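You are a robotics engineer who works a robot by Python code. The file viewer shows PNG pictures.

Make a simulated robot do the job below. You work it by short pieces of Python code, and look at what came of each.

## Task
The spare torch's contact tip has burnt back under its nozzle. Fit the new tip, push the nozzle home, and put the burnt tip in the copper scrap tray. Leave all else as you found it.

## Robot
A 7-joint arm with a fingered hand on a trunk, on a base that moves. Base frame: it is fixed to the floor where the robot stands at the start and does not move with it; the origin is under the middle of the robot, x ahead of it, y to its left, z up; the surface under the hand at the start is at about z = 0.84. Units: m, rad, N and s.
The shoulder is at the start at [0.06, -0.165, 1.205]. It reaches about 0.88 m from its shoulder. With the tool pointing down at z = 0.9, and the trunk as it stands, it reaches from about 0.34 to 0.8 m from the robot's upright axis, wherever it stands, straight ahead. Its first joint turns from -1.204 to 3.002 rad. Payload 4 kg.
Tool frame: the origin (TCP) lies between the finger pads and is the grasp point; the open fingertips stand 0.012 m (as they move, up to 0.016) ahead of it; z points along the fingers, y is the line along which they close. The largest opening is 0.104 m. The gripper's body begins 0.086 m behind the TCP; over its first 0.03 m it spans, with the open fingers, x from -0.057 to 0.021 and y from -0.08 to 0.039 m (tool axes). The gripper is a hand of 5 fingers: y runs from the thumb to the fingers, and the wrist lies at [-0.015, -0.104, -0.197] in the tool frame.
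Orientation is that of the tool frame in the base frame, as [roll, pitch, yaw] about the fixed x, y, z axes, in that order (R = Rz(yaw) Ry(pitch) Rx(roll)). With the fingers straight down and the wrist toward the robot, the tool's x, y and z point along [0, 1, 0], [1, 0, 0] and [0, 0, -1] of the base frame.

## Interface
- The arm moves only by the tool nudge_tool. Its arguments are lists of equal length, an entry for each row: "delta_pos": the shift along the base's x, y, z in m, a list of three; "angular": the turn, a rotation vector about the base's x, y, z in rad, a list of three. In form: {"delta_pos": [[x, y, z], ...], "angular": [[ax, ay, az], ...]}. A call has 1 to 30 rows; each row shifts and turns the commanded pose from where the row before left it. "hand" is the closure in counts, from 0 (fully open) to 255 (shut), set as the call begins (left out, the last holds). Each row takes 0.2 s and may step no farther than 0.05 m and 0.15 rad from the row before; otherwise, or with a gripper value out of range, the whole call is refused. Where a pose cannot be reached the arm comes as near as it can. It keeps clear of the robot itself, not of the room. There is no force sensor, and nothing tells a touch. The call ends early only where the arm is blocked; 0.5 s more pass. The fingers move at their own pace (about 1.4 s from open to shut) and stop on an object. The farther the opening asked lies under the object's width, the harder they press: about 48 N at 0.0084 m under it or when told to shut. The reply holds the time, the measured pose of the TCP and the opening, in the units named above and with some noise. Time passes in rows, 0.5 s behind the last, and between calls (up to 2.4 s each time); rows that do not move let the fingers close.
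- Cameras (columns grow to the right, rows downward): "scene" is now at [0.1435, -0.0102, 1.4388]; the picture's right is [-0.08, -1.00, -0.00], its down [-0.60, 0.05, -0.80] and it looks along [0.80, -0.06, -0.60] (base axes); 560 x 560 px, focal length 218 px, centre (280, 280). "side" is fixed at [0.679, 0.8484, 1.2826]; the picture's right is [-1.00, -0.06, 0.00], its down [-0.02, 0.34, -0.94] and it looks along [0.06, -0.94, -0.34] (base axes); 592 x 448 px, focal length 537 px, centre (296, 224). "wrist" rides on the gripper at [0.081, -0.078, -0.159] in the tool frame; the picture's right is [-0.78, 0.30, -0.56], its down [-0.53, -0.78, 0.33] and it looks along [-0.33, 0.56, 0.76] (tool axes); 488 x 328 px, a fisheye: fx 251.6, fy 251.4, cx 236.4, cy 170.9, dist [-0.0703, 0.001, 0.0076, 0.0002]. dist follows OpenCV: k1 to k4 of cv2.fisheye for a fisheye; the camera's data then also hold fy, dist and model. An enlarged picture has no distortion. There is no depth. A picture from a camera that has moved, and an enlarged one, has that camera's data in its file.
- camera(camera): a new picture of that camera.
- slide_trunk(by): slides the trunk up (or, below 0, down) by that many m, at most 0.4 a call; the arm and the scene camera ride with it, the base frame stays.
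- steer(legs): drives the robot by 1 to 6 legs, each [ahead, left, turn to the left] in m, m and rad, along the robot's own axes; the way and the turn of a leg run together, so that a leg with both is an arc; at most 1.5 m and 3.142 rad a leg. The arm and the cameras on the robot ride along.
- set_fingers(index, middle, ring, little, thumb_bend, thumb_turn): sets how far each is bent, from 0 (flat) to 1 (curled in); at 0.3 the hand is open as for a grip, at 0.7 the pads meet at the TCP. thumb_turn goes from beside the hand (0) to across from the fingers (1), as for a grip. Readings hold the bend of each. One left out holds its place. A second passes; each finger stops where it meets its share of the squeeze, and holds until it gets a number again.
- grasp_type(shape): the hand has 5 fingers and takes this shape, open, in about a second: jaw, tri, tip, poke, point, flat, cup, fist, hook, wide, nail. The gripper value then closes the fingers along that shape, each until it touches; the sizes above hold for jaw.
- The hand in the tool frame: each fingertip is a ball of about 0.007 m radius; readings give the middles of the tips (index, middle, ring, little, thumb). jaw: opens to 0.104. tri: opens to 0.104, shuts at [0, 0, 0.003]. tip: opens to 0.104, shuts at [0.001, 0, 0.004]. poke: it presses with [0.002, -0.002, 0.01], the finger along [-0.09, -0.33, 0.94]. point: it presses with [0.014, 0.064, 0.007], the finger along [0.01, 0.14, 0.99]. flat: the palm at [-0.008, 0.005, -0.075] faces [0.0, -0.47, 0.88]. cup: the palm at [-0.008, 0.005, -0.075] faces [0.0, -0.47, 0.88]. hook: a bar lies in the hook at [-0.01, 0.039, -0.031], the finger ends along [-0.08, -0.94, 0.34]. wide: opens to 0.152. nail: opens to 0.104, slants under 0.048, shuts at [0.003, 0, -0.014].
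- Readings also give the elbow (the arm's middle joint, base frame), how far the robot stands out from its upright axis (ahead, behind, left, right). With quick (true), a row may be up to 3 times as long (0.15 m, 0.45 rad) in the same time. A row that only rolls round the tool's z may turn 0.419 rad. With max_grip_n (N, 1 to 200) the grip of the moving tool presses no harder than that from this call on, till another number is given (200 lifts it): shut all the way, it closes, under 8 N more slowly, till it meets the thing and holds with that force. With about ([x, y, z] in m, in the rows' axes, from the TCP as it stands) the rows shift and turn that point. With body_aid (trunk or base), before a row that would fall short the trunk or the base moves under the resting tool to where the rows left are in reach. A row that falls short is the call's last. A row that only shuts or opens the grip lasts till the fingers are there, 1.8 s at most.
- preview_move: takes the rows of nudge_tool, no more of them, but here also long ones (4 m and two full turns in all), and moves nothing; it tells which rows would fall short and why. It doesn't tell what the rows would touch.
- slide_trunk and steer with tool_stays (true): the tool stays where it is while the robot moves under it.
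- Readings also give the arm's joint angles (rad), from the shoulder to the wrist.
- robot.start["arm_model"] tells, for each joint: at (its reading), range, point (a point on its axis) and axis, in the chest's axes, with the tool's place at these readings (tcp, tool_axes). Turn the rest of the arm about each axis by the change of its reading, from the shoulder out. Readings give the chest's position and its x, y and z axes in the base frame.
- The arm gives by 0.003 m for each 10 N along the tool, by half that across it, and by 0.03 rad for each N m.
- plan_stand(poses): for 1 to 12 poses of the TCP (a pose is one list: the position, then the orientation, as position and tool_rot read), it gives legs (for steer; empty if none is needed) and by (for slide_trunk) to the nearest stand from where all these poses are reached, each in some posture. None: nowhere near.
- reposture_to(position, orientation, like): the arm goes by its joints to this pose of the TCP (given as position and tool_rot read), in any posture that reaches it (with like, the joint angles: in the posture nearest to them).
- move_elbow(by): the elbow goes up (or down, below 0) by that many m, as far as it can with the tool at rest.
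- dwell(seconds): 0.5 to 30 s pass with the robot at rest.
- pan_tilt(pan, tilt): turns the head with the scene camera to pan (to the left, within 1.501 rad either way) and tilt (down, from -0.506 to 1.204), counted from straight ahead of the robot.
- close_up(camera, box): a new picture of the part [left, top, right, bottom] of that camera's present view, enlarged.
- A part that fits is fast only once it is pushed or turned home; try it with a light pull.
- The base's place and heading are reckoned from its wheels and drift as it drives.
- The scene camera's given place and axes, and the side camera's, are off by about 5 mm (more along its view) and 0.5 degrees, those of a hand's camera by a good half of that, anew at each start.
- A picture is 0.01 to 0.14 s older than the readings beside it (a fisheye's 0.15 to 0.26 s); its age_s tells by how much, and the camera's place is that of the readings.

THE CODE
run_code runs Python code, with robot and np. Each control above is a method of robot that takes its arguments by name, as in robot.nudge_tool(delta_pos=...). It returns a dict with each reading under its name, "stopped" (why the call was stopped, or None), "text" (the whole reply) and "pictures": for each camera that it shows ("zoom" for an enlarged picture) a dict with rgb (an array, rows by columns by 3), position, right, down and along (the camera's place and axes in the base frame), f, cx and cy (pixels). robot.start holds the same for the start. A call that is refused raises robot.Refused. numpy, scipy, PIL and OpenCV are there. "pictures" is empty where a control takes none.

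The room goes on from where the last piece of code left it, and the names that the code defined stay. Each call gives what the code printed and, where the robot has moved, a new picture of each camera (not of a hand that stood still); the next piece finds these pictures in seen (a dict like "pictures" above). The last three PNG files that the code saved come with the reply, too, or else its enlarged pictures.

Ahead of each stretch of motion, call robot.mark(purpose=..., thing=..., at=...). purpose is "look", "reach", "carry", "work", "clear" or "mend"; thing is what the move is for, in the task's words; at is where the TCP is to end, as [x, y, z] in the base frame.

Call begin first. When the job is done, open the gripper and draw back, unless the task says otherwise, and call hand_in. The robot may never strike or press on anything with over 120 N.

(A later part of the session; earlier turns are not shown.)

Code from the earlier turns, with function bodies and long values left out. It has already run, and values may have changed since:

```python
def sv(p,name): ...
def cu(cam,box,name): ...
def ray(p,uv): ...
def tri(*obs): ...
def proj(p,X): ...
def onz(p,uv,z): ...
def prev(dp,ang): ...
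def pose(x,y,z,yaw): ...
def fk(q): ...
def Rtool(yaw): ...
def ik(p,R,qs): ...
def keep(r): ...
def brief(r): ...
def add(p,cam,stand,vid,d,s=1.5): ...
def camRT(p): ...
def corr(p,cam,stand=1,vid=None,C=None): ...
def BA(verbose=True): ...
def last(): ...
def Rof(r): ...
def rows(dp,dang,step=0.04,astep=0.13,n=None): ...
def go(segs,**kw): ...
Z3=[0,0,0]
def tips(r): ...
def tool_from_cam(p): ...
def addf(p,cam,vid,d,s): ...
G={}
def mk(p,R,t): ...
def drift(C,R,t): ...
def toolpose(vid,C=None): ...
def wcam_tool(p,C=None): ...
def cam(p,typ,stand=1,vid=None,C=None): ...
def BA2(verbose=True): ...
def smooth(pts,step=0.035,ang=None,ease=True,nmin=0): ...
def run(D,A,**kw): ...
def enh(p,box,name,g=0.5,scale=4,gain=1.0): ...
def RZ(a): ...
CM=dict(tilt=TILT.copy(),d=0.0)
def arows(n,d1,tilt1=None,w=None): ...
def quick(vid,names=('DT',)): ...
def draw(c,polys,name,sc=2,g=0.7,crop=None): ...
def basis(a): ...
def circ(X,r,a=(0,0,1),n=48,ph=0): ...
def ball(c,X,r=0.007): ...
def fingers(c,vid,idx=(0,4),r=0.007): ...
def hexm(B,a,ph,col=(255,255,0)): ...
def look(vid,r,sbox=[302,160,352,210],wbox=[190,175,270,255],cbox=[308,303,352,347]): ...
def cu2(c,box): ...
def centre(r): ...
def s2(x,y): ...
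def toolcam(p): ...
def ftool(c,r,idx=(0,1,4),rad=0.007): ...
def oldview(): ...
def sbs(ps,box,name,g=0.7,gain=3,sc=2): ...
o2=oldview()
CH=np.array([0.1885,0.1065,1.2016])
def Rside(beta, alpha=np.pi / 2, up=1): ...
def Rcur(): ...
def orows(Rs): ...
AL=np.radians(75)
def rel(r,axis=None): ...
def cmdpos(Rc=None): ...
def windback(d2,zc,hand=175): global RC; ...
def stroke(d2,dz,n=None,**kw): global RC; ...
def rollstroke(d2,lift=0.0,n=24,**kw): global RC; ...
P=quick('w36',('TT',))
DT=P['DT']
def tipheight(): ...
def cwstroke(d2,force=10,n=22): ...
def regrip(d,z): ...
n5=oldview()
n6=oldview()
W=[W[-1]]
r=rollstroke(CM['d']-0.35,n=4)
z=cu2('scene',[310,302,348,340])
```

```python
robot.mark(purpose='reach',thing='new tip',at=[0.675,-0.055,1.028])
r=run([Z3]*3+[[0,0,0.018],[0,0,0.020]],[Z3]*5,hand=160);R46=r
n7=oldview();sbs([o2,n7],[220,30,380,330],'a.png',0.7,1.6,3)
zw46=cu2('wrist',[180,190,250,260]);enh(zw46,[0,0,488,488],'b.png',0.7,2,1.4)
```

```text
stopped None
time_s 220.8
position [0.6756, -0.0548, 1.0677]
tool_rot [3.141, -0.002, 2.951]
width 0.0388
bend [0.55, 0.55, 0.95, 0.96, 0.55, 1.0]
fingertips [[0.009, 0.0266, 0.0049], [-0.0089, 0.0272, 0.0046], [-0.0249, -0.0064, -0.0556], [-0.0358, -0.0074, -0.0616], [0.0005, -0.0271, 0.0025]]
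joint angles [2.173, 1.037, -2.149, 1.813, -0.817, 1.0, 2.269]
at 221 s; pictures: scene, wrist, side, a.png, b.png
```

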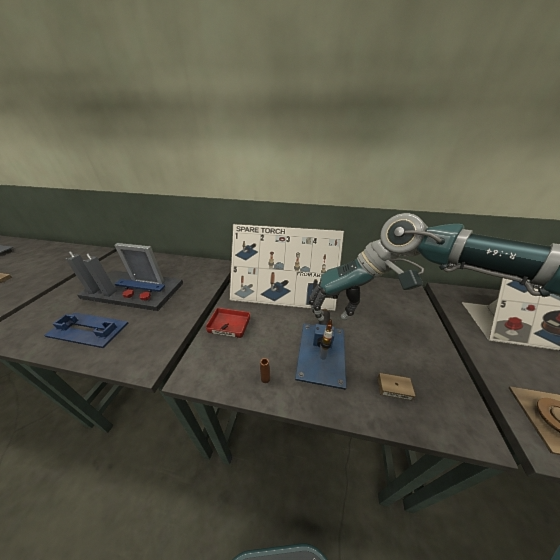

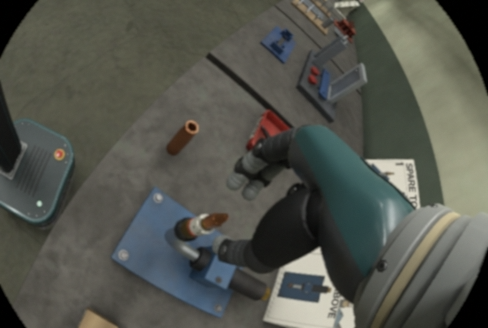

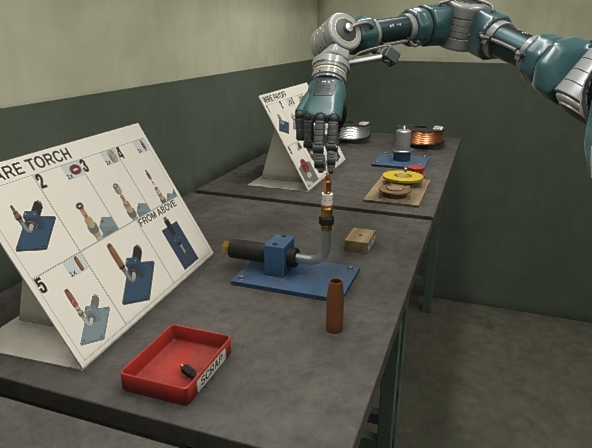

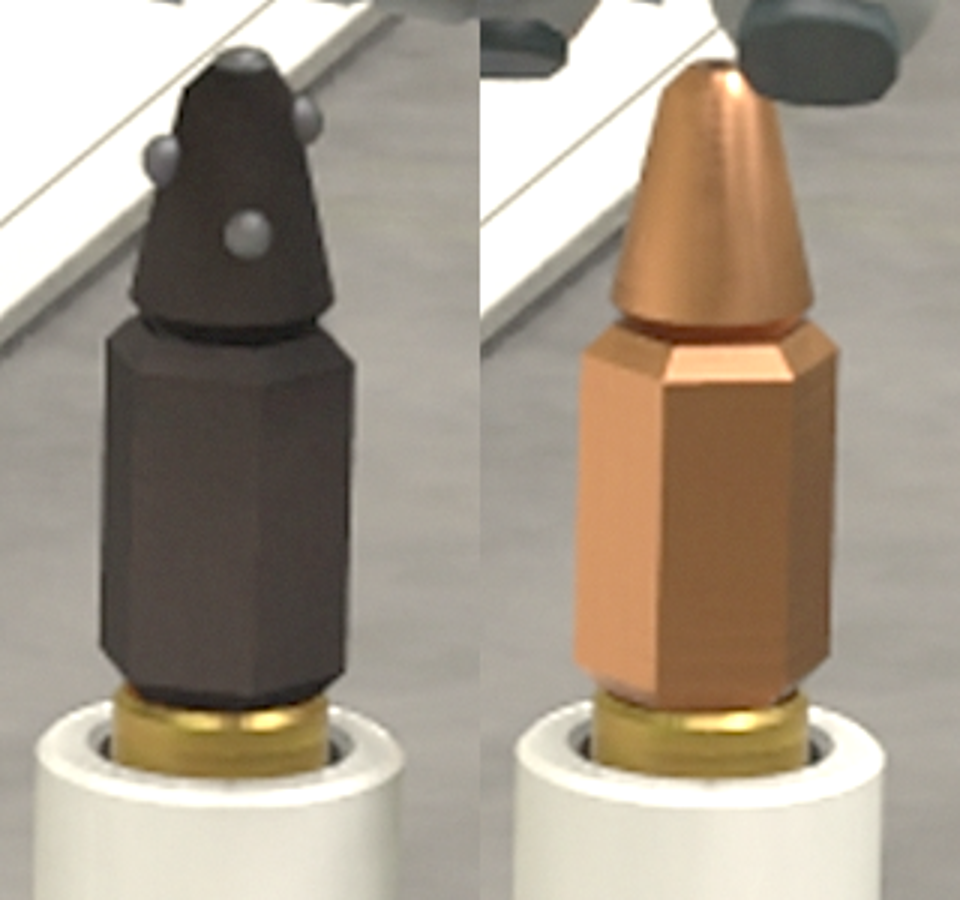

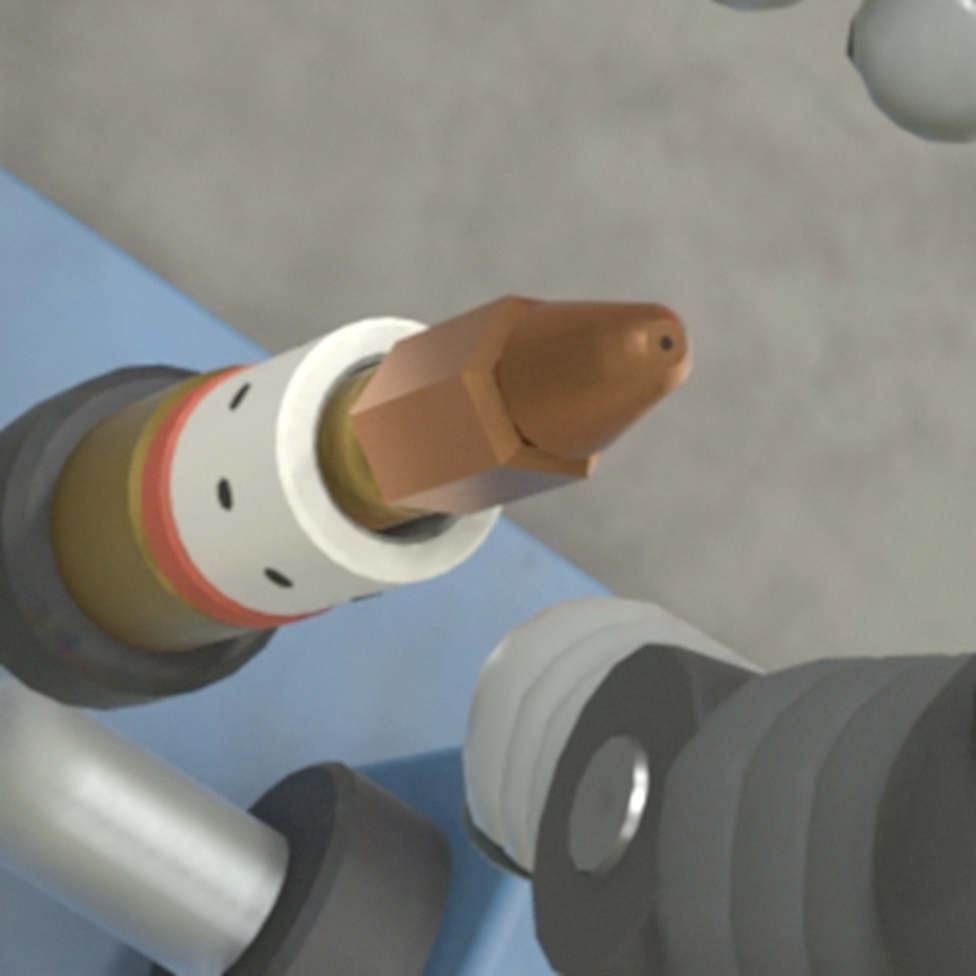

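```python
robot.mark(purpose='reach',thing='new tip',at=[0.675,-0.056,1.028])
r=keep(robot.grasp_type(shape='tip'))
pc=cmdpos();b0=CM['d']+1.5*np.pi;print(pc,np.degrees(b0))
BT=np.radians(72)
PIN=np.array([0.001,0,0.003])
Rg=Rside(BT,AL,-1);pg=np.r_[DT[:2],1.0262]-Rg@PIN+0.0008*np.array([np.cos(BT),np.sin(BT),0])
n=17;us=np.linspace(0,1,n+1);us=0.6*us+0.4*(3*us**2-2*us**3)
Rs=[Rside(b0+(BT-b0)*u,AL*u,-1) for u in us]
Ps=np.array([np.r_[pc[:2]+(pg[:2]-pc[:2])*u,pc[2]+(pg[2]-pc[2])*(u**2)] for u in us])
A=orows(Rs)+[Z3]*3;D=np.diff(Ps,axis=0).tolist()+[Z3]*3
print(max(np.linalg.norm(A,axis=1)),prev(D,A))
r=run(D,A,hand=170);R47=r;RC=Rg
print(pg,rel(r))
zs47,zw47,zc47=look('w47',r,wbox=[190,170,280,260])
G['views']['w47']=np.zeros(6)
for nm,c in(('a.png',cam(zs47,'side')),('b.png',cam(zw47,'wrist',1,'w47')),('c.png',cam(zc47,'scene'))):
    draw(c,fingers(c,'w47')+[(circ(DT,0.0097),(255,0,0))]+hexm(DT+[0,0,0.0036],[0,0,1],np.radians(69.3)),nm)
```

```text
[ 0.6762 -0.0552  1.0678] -10.749319614103301
0.13748340563177927 every row is in reach
fingertips at the last pose, as now bent (base frame): [[0.62, -0.035, 1.027], [0.665, -0.097, 1.048], [0.668, -0.103, 1.066], [0.668, -0.106, 1.078], [0.732, -0.072, 1.027]]
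stopped None
time_s 225.9
position [0.6747, -0.0567, 1.0262]
tool_rot [3.118, 1.309, -1.909]
width 0.0338
bend [0.57, 0.93, 0.95, 0.96, 0.57, 1.0]
fingertips [[0.0004, 0.0237, 0.0041], [-0.0081, -0.0035, -0.0472], [-0.0249, -0.0064, -0.0556], [-0.0358, -0.0074, -0.0616], [-0.0003, -0.0258, 0.0039]]
joint angles [1.454, 1.091, -1.74, 1.436, -0.218, 1.511, -0.106]
[ 0.6755 -0.0554  1.0279] (array([[ 0.0005,  0.0241, -0.0016],
       [ 0.0004, -0.0254, -0.0012]]), np.float64(72.02178151212937))
at 226 s; pictures: scene, wrist, side, a.png, b.png, c.png
```

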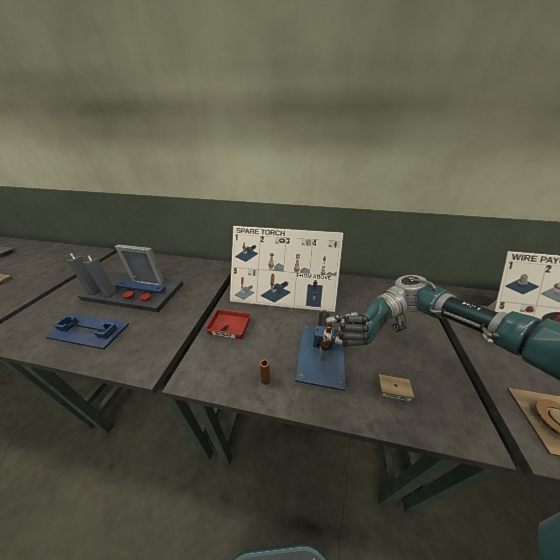

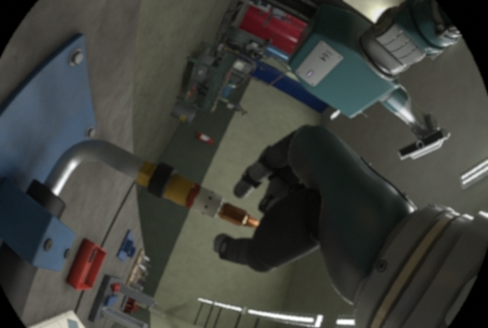

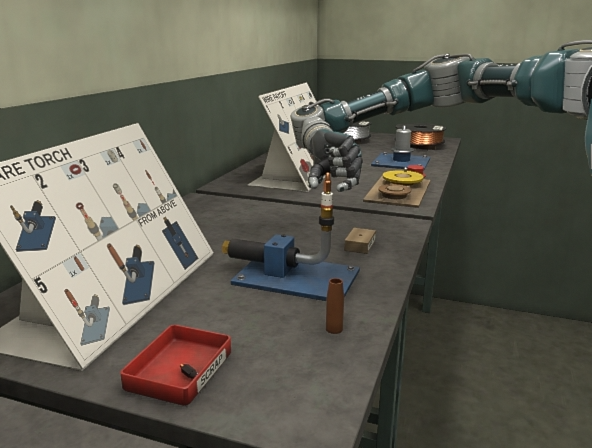

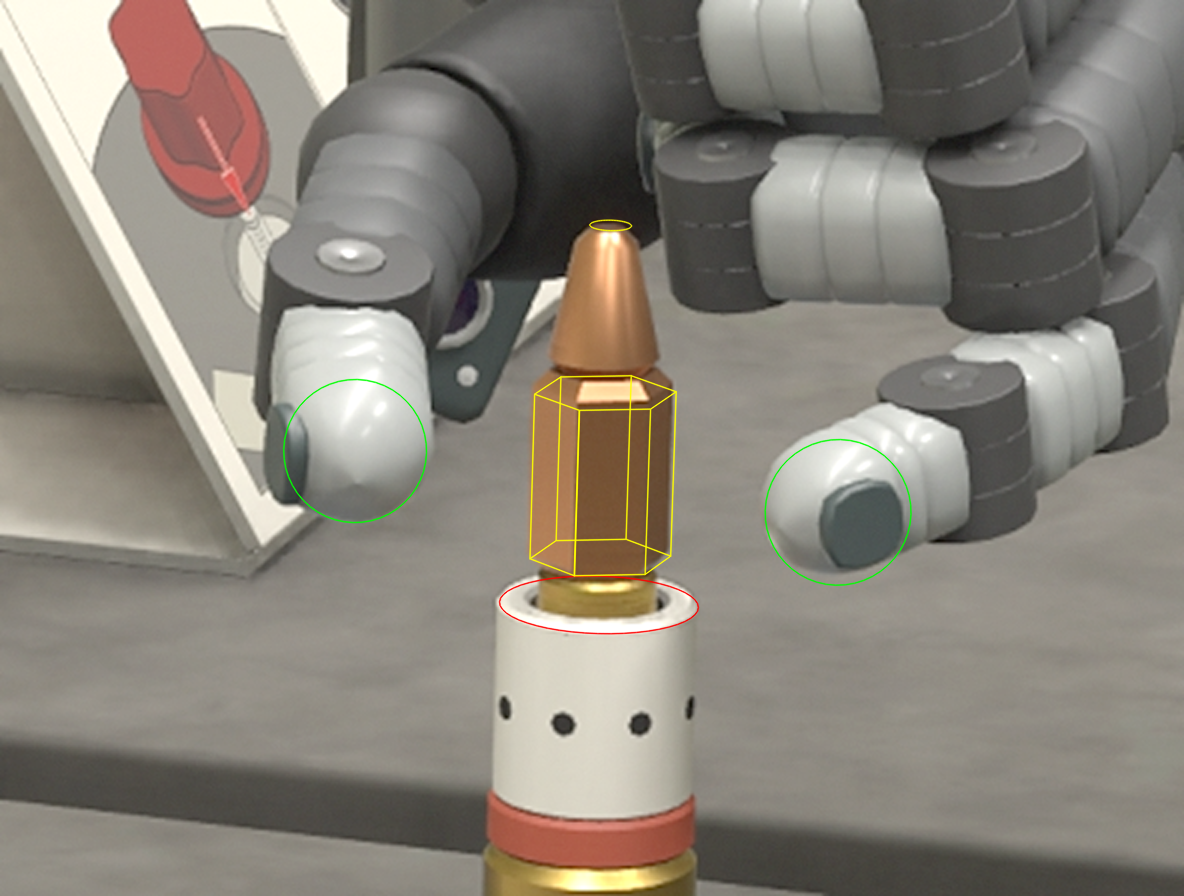

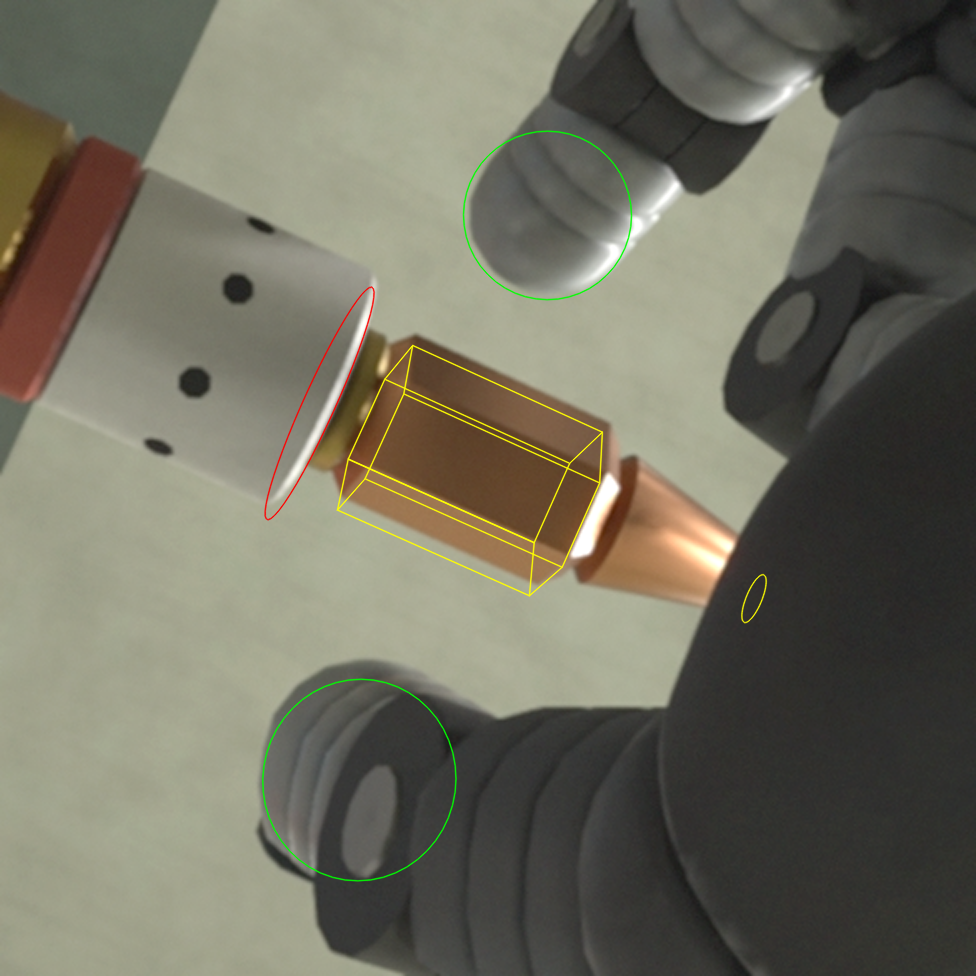

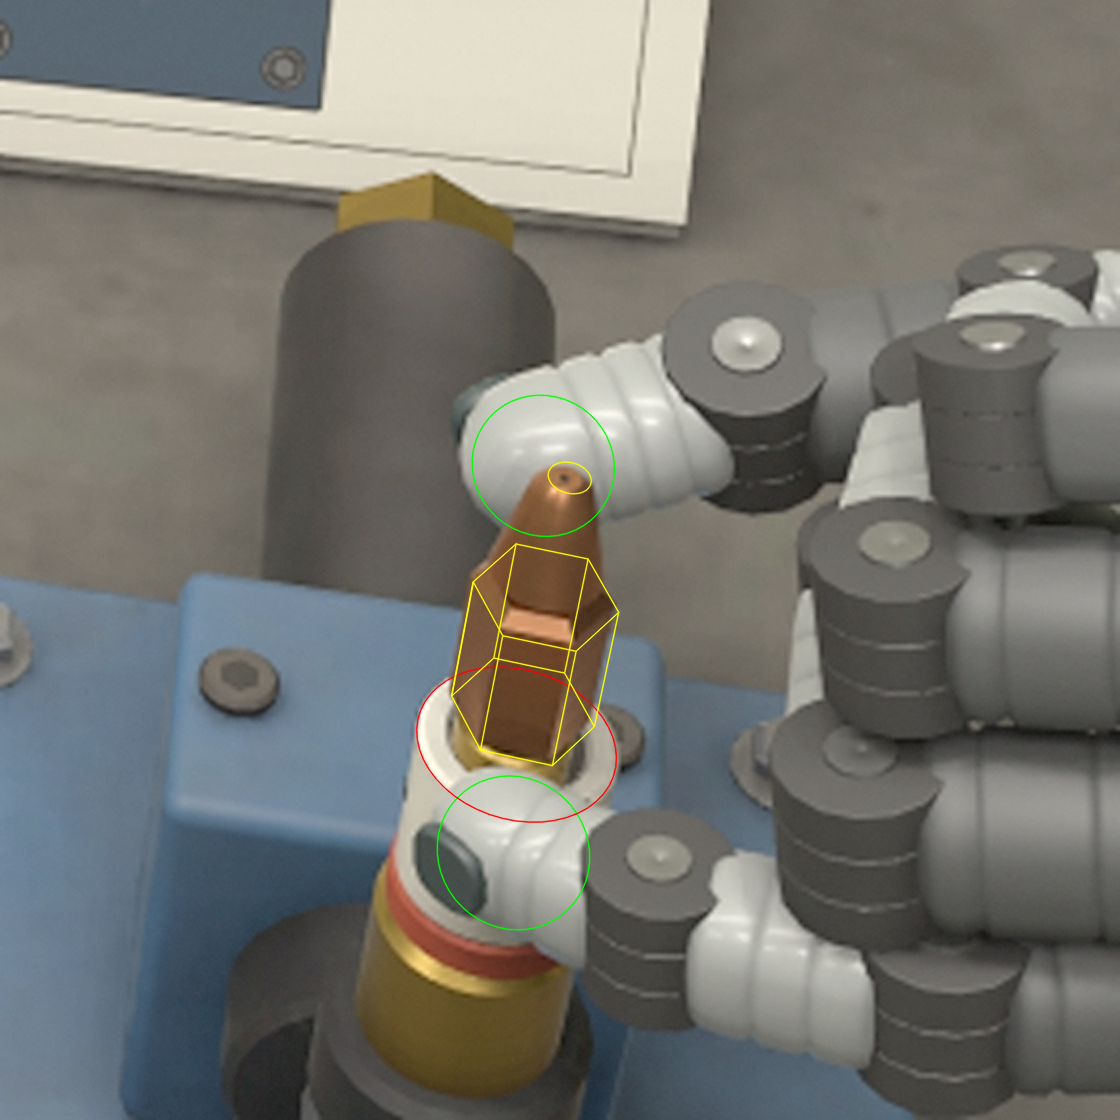

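```python
def state(r):
    a,b=rel(r);print('beta',round(b,2),'index',a[0],'thumb',a[1],'sep',round(np.linalg.norm(np.subtract(r['fingertips'][0],r['fingertips'][4])),4))
r=run([[0,0,0.0008]]+[Z3]*9,[Z3]*10,hand=255,max_grip_n=28);state(r)
N=[oldview()];C=[cu2('scene',[312,308,346,342])]
sbs([n7]+N,[200,30,400,330],'a.png',0.7,1.3,2);sbs(C,[100,100,460,460],'b.png',0.7,1.3,2)
```

```text
stopped None
time_s 229.3
position [0.6777, -0.0524, 1.0284]
tool_rot [3.118, 1.309, -1.909]
width 0.0071
bend [0.69, 1.0, 1.0, 1.0, 0.67, 1.0]
fingertips [[0.0014, 0.0087, 0.0024], [-0.0084, -0.0023, -0.0574], [-0.0253, -0.0051, -0.065], [-0.0372, -0.0065, -0.07], [0.0012, -0.0105, 0.0016]]
joint angles [1.454, 1.087, -1.738, 1.435, -0.216, 1.508, -0.106]
beta 72.02 index [ 0.0036  0.0075 -0.    ] thumb [ 0.0029 -0.0117  0.0003] sep 0.0192
at 229 s; pictures: scene, wrist, side, a.png, b.png
```

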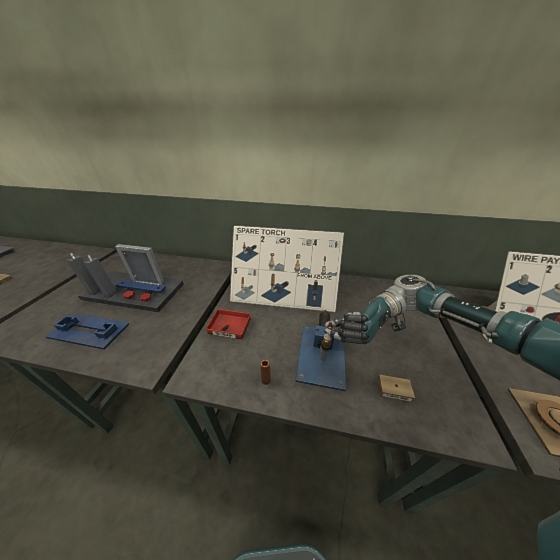

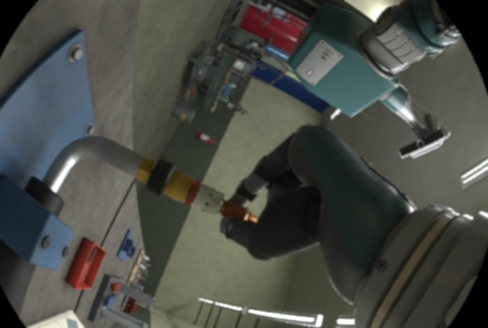

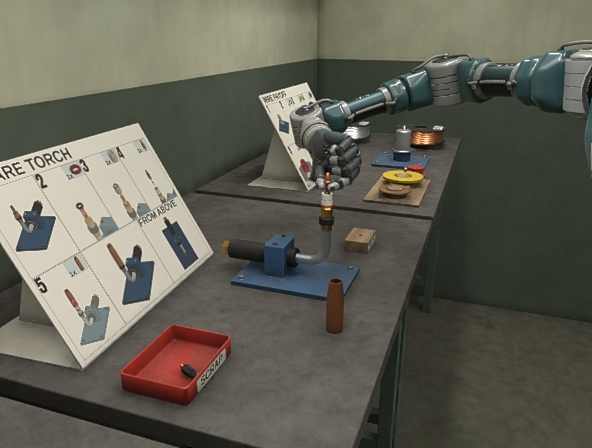

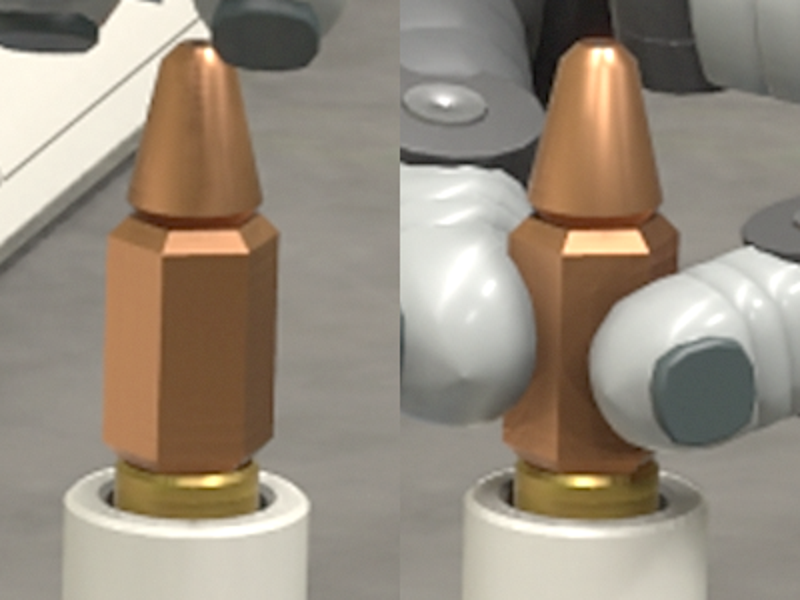

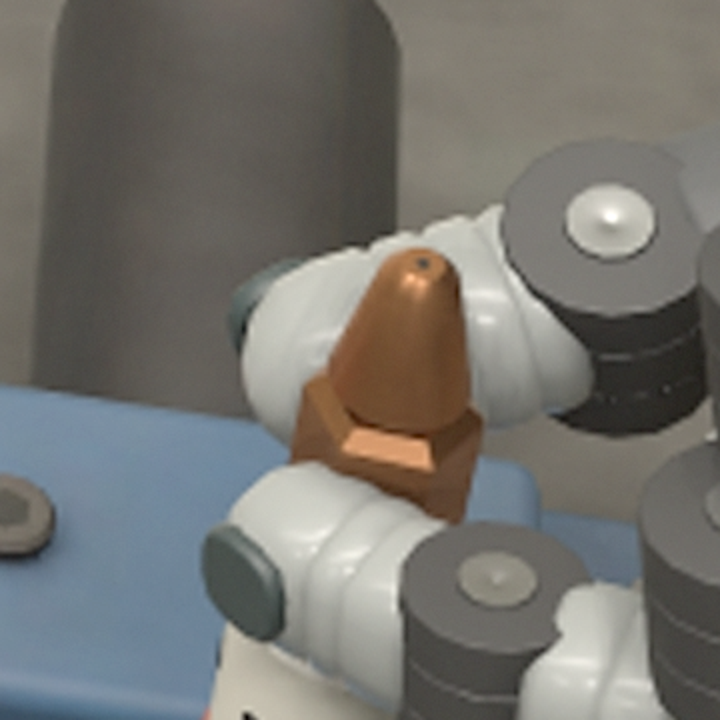

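```python
def sidestep(da,piv=(0.001,0.007,0.003),n=2,shift=Z3,**kw):
    global RC
    r=run([list(np.array(shift)/n)]*n+[Z3],[[0,0,da/n]]*n+[Z3],about=(RC@np.array(piv)).tolist(),**kw);RC=RZ(da).as_matrix()@RC;state(r)
    N.append(oldview());C.append(cu2('scene',[312,308,346,342]));return r
robot.mark(purpose='work',thing='new tip',at=[0.674,-0.056,1.028])
r=sidestep(-0.12)
r=sidestep(-0.12)
sbs(N,[200,30,400,330],'a.png',0.7,1.3,2);sbs(C,[130,130,430,430],'b.png',0.7,1.3,1)
```

```text
stopped None
time_s 230.1
position [0.6773, -0.0524, 1.0285]
tool_rot [3.099, 1.311, -2.043]
width 0.0063
bend [0.69, 1.0, 1.0, 1.0, 0.67, 1.0]
fingertips [[0.0014, 0.0087, 0.0024], [-0.0084, -0.0023, -0.0574], [-0.0253, -0.0051, -0.065], [-0.0372, -0.0065, -0.07], [0.0012, -0.0105, 0.0016]]
joint angles [1.443, 1.159, -1.73, 1.534, -0.199, 1.372, -0.084]
beta 65.47 index [0.0036 0.0081 0.0001] thumb [ 0.0028 -0.0111  0.0003] sep 0.0192
stopped None
time_s 230.8
position [0.6765, -0.0519, 1.027]
tool_rot [3.115, 1.31, -2.151]
width 0.0059
bend [0.7, 1.0, 1.0, 1.0, 0.67, 1.0]
fingertips [[0.0015, 0.0072, 0.0036], [-0.0084, -0.0023, -0.0574], [-0.0253, -0.0051, -0.065], [-0.0372, -0.0065, -0.07], [0.0, -0.0107, 0.0027]]
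joint angles [1.431, 1.236, -1.724, 1.642, -0.188, 1.22, -0.066]
beta 58.33 index [ 0.0048  0.0077 -0.0018] thumb [ 0.0043 -0.0102 -0.0003] sep 0.018
at 231 s; pictures: scene, wrist, side, a.png, b.png
```

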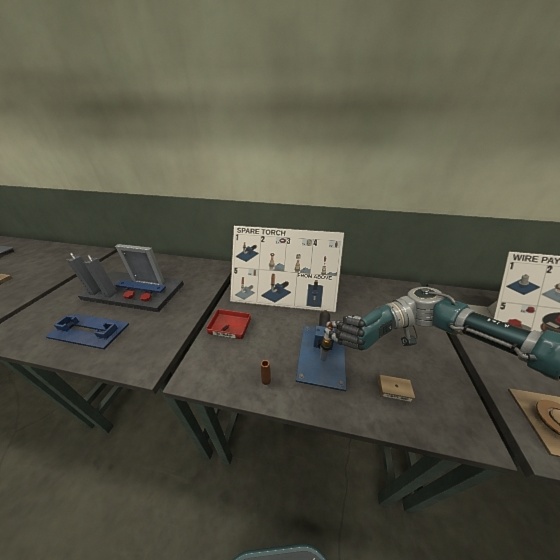

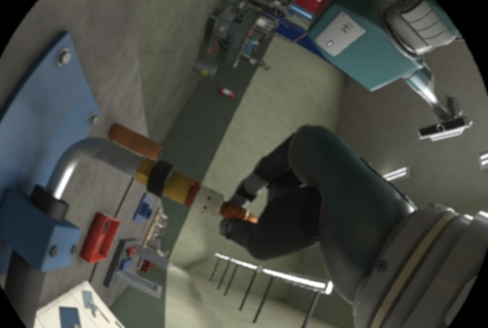

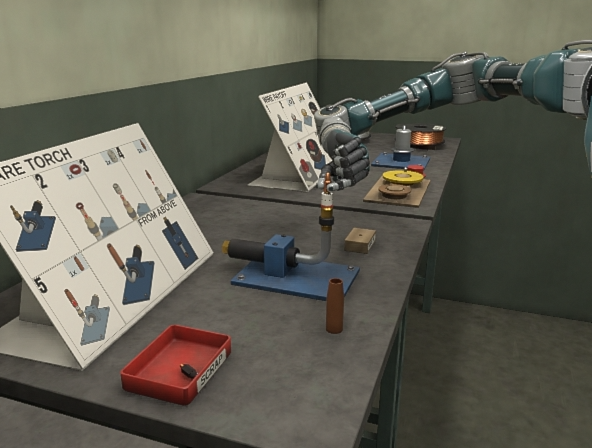

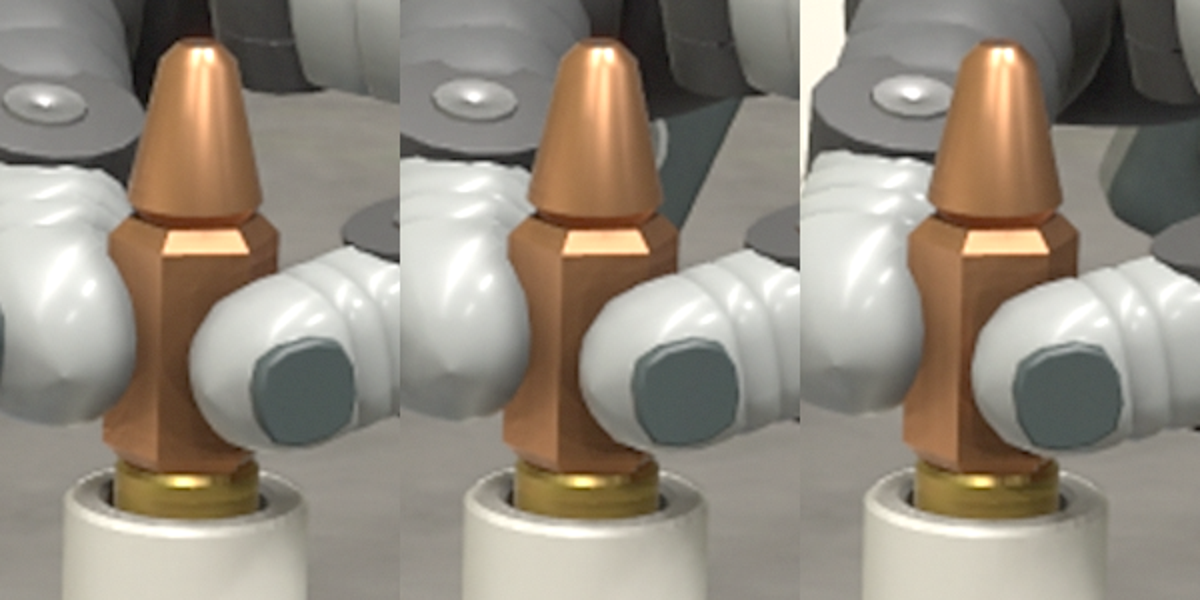

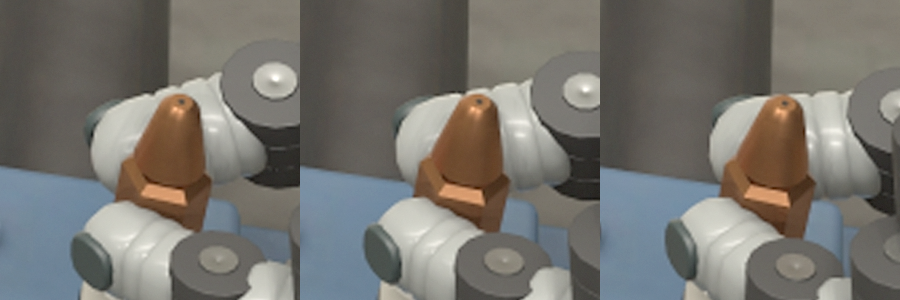

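```python
r=run([Z3]*3,[Z3]*3,hand=255,max_grip_n=9);state(r);N.append(oldview())
r=sidestep(0.24,piv=(0.001,0.007,0.003),n=3)
sbs(N[-3:],[200,30,400,330],'a.png',0.7,1.3,2);sbs(C[-2:],[130,130,430,430],'b.png',0.7,1.3,1)
```

```text
stopped None
time_s 231.9
position [0.6753, -0.0533, 1.0274]
tool_rot [3.113, 1.311, -2.154]
width 0.0058
bend [0.67, 1.0, 1.0, 1.0, 0.67, 1.0]
fingertips [[0.0011, 0.0103, 0.0037], [-0.0084, -0.0023, -0.0574], [-0.0249, -0.0042, -0.0652], [-0.0374, -0.0053, -0.0712], [0.0002, -0.012, 0.0037]]
joint angles [1.429, 1.237, -1.724, 1.642, -0.19, 1.22, -0.068]
beta 58.28 index [ 0.0032  0.0111 -0.001 ] thumb [ 0.0034 -0.0112 -0.0003] sep 0.0223
stopped None
time_s 233.0
position [0.6755, -0.0528, 1.0264]
tool_rot [3.125, 1.309, -1.908]
width 0.0077
bend [0.67, 1.0, 1.0, 1.0, 0.67, 1.0]
fingertips [[0.0011, 0.0103, 0.0037], [-0.0084, -0.0023, -0.0574], [-0.0249, -0.0042, -0.0652], [-0.0374, -0.0053, -0.0712], [0.0013, -0.0108, 0.0018]]
joint angles [1.436, 1.093, -1.712, 1.442, -0.227, 1.503, -0.096]
beta 71.66 index [ 0.0039  0.0111 -0.0021] thumb [ 0.002  -0.01   -0.0019] sep 0.0212
at 233 s; pictures: scene, wrist, side, a.png, b.png
```

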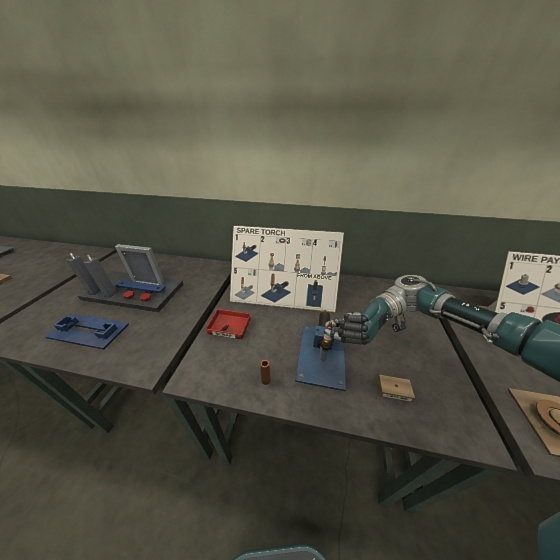

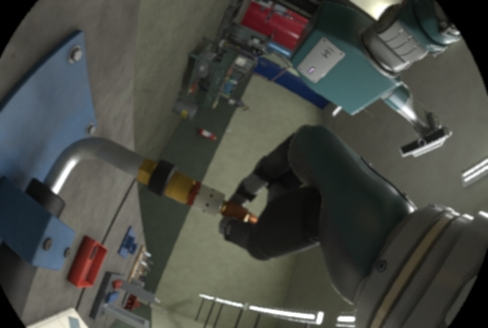

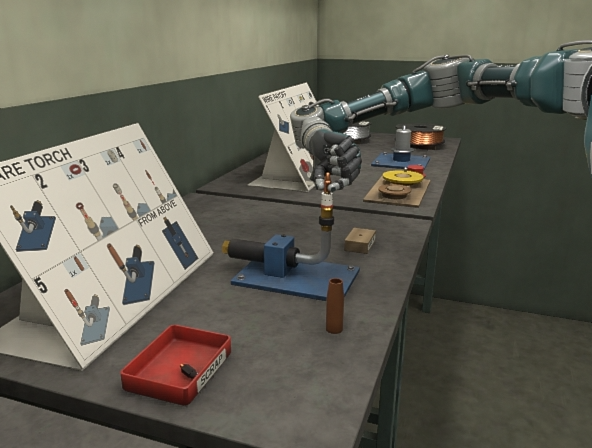

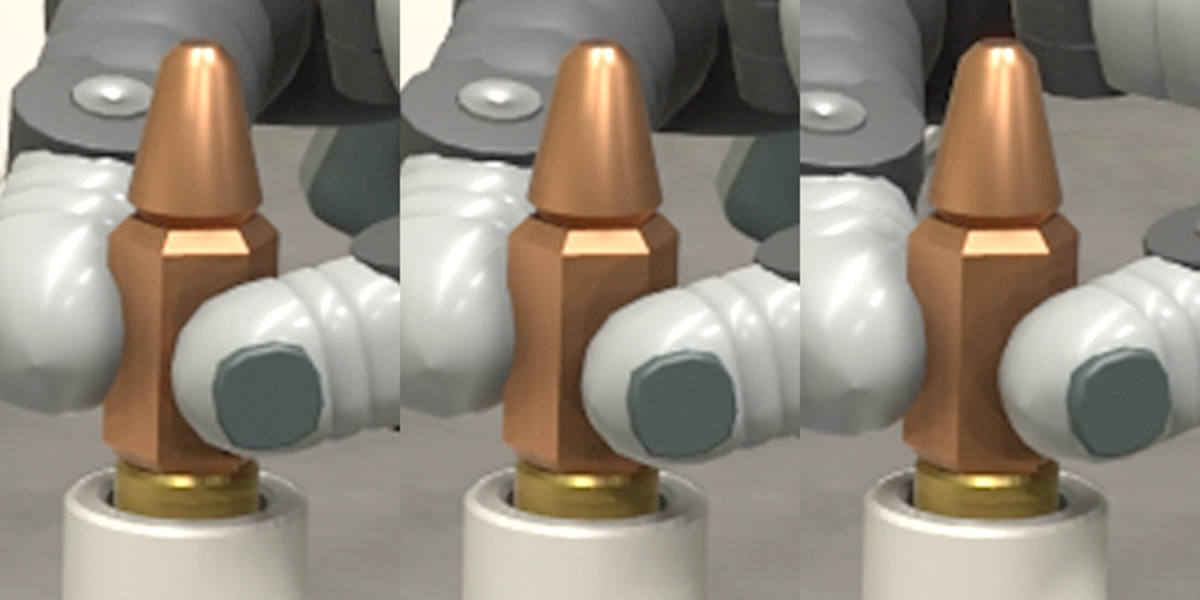

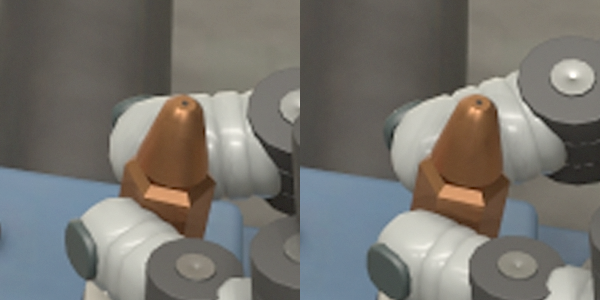

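```python
hz=np.array([np.cos(BT),np.sin(BT),0])
r=run([Z3]*2+[list(-0.0022*hz)]+[Z3]*2,[Z3]*5,hand=195);state(r)
r=run([Z3]*7,[Z3]*7,hand=255,max_grip_n=28);state(r)
N.append(oldview());C.append(cu2('scene',[312,308,346,342]))
sbs(N[-2:],[200,30,400,330],'a.png',0.7,1.3,2);sbs([C[0],C[-1]],[130,130,430,430],'b.png',0.7,1.3,2)
```

```text
stopped None
time_s 235.2
position [0.6745, -0.0567, 1.028]
tool_rot [3.114, 1.307, -1.915]
width 0.025
bend [0.6, 0.93, 0.95, 0.96, 0.61, 1.0]
fingertips [[-0.0002, 0.0207, 0.0043], [-0.0092, -0.0035, -0.0469], [-0.0252, -0.0069, -0.0553], [-0.0364, -0.008, -0.0614], [0.0, -0.0195, 0.0031]]
joint angles [1.436, 1.098, -1.712, 1.438, -0.23, 1.513, -0.094]
beta 71.92 index [0.0008 0.0212 0.0007] thumb [-0.0005 -0.019   0.0006] sep 0.0402
stopped None
time_s 237.7
position [0.6726, -0.0647, 1.0277]
tool_rot [3.109, 1.306, -1.925]
width 0.0058
bend [0.71, 0.95, 0.98, 0.99, 0.68, 1.0]
fingertips [[0.0019, 0.0048, 0.0028], [-0.0087, -0.0032, -0.0515], [-0.0248, -0.0064, -0.0589], [-0.0359, -0.0068, -0.0655], [0.0005, -0.0041, 0.0006]]
joint angles [1.438, 1.105, -1.714, 1.436, -0.234, 1.52, -0.091]
beta 71.64 index [-0.0094  0.0046 -0.0013] thumb [-0.0112 -0.0043  0.0005] sep 0.0093
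at 238 s; pictures: scene, wrist, side, a.png, b.png
```

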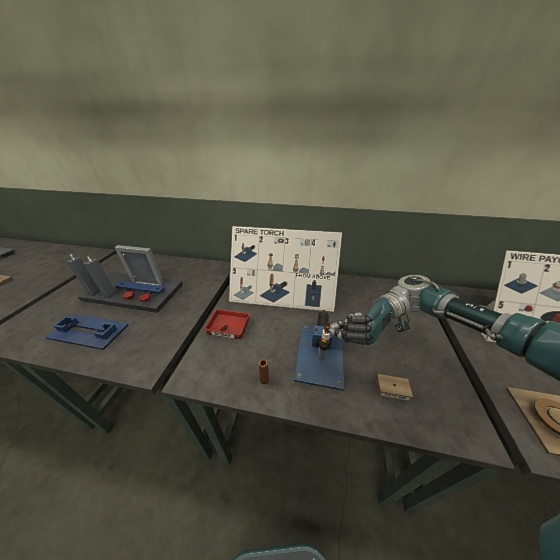

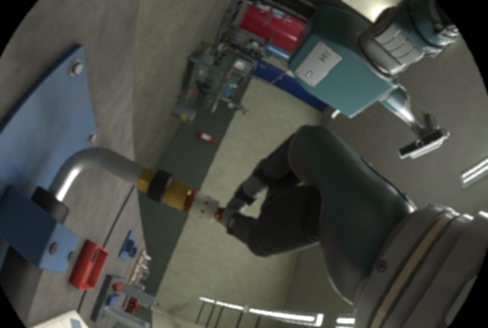

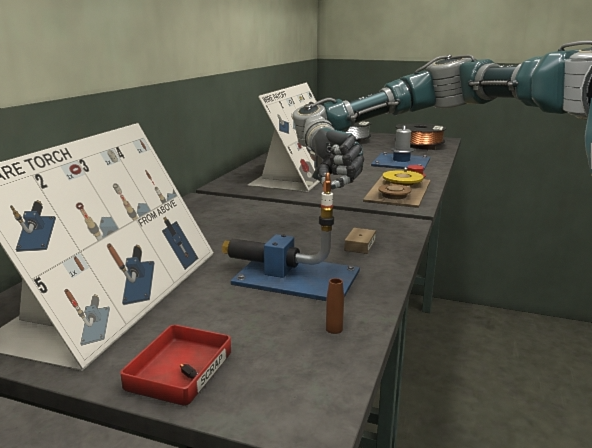

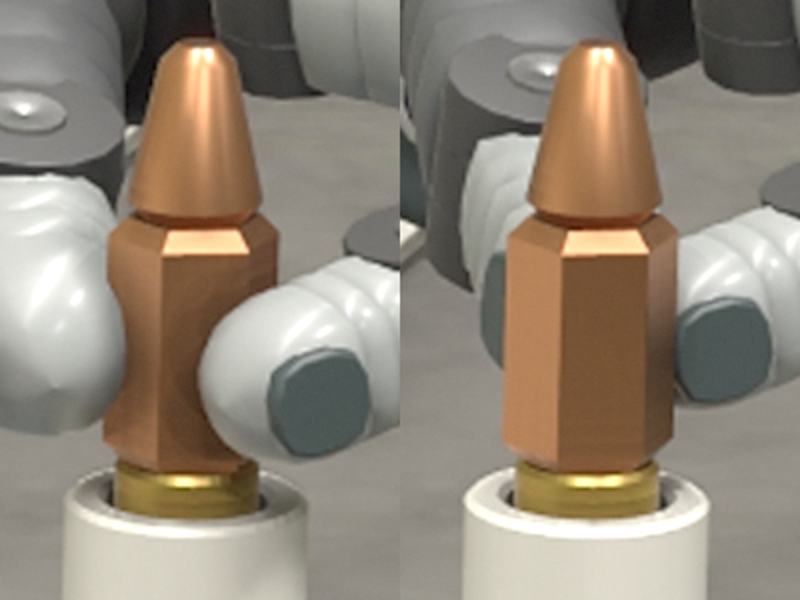

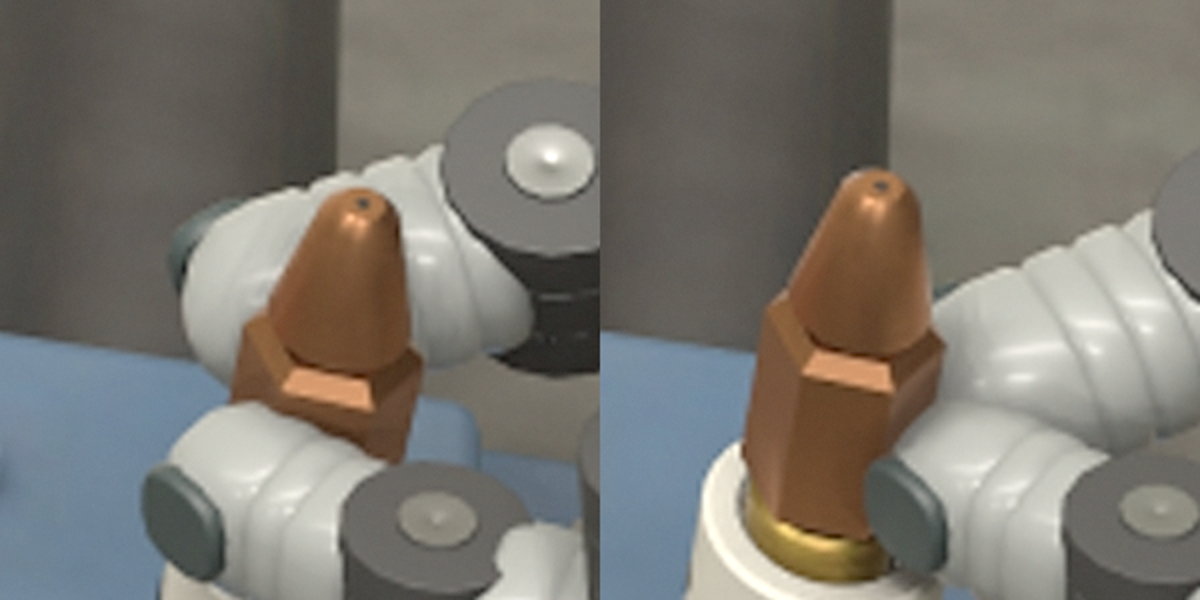

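```python
robot.mark(purpose='clear',thing='new tip',at=[0.669,-0.075,1.032])
r=run([list(-0.010*hz),list(-0.010*hz+[0,0,0.004])],[Z3]*2)
pc=cmdpos();NS=P['NS'];print(pc,NS)
b1=np.arctan2(RC[1,2],RC[0,2]);b2=1.5*np.pi
n=30;us=np.linspace(0,1,n+1)
al=AL*(1-np.clip(us/0.55,0,1))**1.3
wb=0.55*us+0.45*us**2
Rs=[Rside(b1+(b2-b1)*w,a,-1) for w,a in zip(wb,al)];Rs[0]=RC
from scipy.interpolate import PchipInterpolator
Ps=PchipInterpolator([0,0.15,0.35,0.6,0.8,1],np.array([pc,pc+[0,0,0.045],[0.668,-0.04,1.10],[0.662,0.05,1.09],[0.659,0.10,1.03],[NS[0]-0.001,NS[1],0.955]]))(us)
A=orows(Rs);D=np.diff(Ps,axis=0).tolist()
print(np.linalg.norm(A,axis=1).round(3),np.linalg.norm(D,axis=1).max());print(prev(D,A))
q=np.array(r['joint angles'])
for k in range(1,n+1):
    q,e=ik(Ps[k]-CH,Rs[k],q)
    if k%3==0:print(k,Ps[k].round(3),q.round(2),round(e,3),(fk(q)[1][3]+CH).round(2),(fk(q)[1][5]+CH).round(2))
```

```text
stopped None
time_s 238.8
position [0.6689, -0.0772, 1.032]
tool_rot [3.114, 1.308, -1.917]
width 0.0
bend [0.67, 0.93, 0.95, 0.97, 0.7, 1.0]
fingertips [[0.0015, 0.0051, 0.0045], [-0.0097, -0.003, -0.0475], [-0.0252, -0.0068, -0.0546], [-0.0362, -0.0082, -0.0633], [0.0005, -0.006, 0.003]]
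joint angles [1.44, 1.133, -1.703, 1.431, -0.234, 1.557, -0.094]
[ 0.6689 -0.0768  1.0321] [0.6586 0.1115 0.9247]
[0.121 0.121 0.122 0.122 0.123 0.123 0.123 0.124 0.124 0.125 0.125 0.126
 0.126 0.126 0.126 0.125 0.121 0.124 0.127 0.131 0.134 0.138 0.141 0.145
 0.148 0.151 0.155 0.158 0.162 0.165] 0.014914015010687563
every row is in reach
fingertips at the last pose, as now bent (base frame): [[0.661, 0.115, 0.951], [0.655, 0.103, 1.003], [0.65, 0.087, 1.011], [0.649, 0.075, 1.017], [0.653, 0.112, 0.952]]
3 [ 0.669 -0.077  1.066] [ 1.64  0.99 -1.74  1.33 -0.41  1.79  0.15] 0.0 [ 0.45 -0.33  1.21] [ 0.76 -0.25  1.18]
6 [ 0.669 -0.073  1.085] [ 1.86  0.8  -1.95  1.26 -0.51  1.96  0.15] 0.0 [ 0.49 -0.29  1.27] [ 0.79 -0.18  1.24]
9 [ 0.668 -0.053  1.098] [ 2.12  0.53 -2.32  1.27 -0.51  1.96 -0.03] 0.0 [ 0.51 -0.21  1.35] [ 0.79 -0.08  1.28]
12 [ 0.667 -0.025  1.1  ] [ 2.18  0.37 -2.31  1.37 -0.7   1.93 -0.09] 0.0 [ 0.52 -0.17  1.38] [0.77 0.02 1.29]
15 [0.665 0.014 1.096] [ 2.23  0.25 -2.27  1.52 -0.88  1.85 -0.14] 0.0 [ 0.52 -0.12  1.4 ] [0.72 0.1  1.29]
18 [0.662 0.05  1.09 ] [ 2.25  0.18 -2.2   1.64 -1.04  1.77 -0.28] 0.0 [ 0.51 -0.1   1.41] [0.67 0.16 1.29]
21 [0.66  0.08  1.067] [ 2.24  0.15 -2.16  1.77 -1.23  1.65 -0.46] 0.0 [ 0.52 -0.09  1.4 ] [0.62 0.18 1.26]
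24 [0.659 0.1   1.03 ] [ 2.21  0.15 -2.16  1.92 -1.48  1.48 -0.64] 0.0 [ 0.52 -0.09  1.4 ] [0.59 0.18 1.23]
27 [0.658 0.108 0.994] [ 2.17  0.21 -2.22  2.07 -1.79  1.27 -0.84] 0.0 [ 0.53 -0.11  1.38] [0.56 0.14 1.19]
30 [0.658 0.111 0.955] [ 2.12  0.31 -2.32  2.16 -2.15  1.01 -1.08] 0.0 [ 0.53 -0.15  1.36] [0.55 0.1  1.15]
at 239 s; pictures: scene, wrist, side
```

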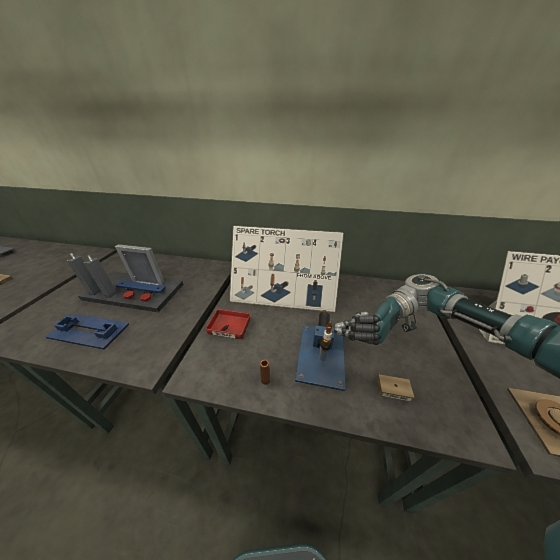

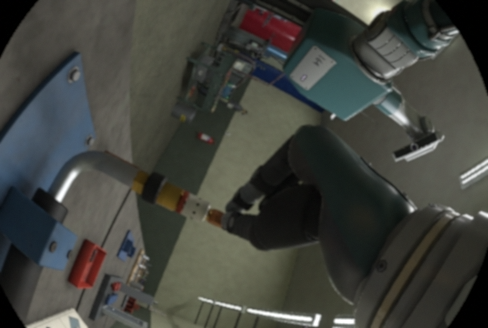

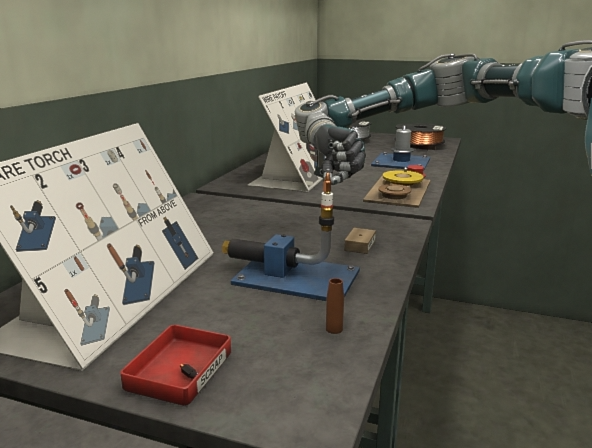

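```python
import inspect
print(RC, CM)
print(cmdpos())
print(np.array(D).shape, np.array(A).shape)
print(np.round(np.array(Ps),4))
print(np.round(np.linalg.norm(np.array(A),axis=1),3))
```

```text
[[-0.08   -0.9511  0.2985]
 [-0.2462  0.309   0.9187]
 [-0.9659  0.     -0.2588]] {'tilt': array([0., 0., 0.]), 'd': -4.899999999999999}
[ 0.6689 -0.0768  1.0321]
(30, 3) (30, 3)
[[ 0.6689 -0.0768  1.0321]
 [ 0.6689 -0.0768  1.0444]
 [ 0.6689 -0.0768  1.0559]
 [ 0.6689 -0.0768  1.0659]
 [ 0.6689 -0.0768  1.0739]
 [ 0.6689 -0.0764  1.0799]
 [ 0.6689 -0.0733  1.0854]
 [ 0.6687 -0.0678  1.0905]
 [ 0.6686 -0.0607  1.0948]
 [ 0.6684 -0.0525  1.098 ]
 [ 0.6681 -0.0441  1.0998]
 [ 0.6678 -0.0357  1.0999]
 [ 0.6673 -0.0253  1.0995]
 [ 0.6665 -0.0132  1.0988]
 [ 0.6656 -0.      1.0976]
 [ 0.6646  0.0135  1.0961]
 [ 0.6636  0.0268  1.0944]
 [ 0.6627  0.0392  1.0923]
 [ 0.662   0.05    1.09  ]
 [ 0.6614  0.0601  1.0854]
 [ 0.6608  0.0703  1.0772]
 [ 0.6603  0.08    1.0665]
 [ 0.6598  0.0886  1.0544]
 [ 0.6594  0.0955  1.0418]
 [ 0.659   0.1     1.03  ]
 [ 0.6587  0.103   1.0186]
 [ 0.6584  0.1057  1.0068]
 [ 0.6581  0.1081  0.9945]
 [ 0.6579  0.1099  0.9817]
 [ 0.6577  0.1111  0.9686]
 [ 0.6576  0.1115  0.955 ]]
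[0.121 0.121 0.122 0.122 0.123 0.123 0.123 0.124 0.124 0.125 0.125 0.126
 0.126 0.126 0.126 0.125 0.121 0.124 0.127 0.131 0.134 0.138 0.141 0.145
 0.148 0.151 0.155 0.158 0.162 0.165]
at 239 s; pictures: scene, wrist, side
```

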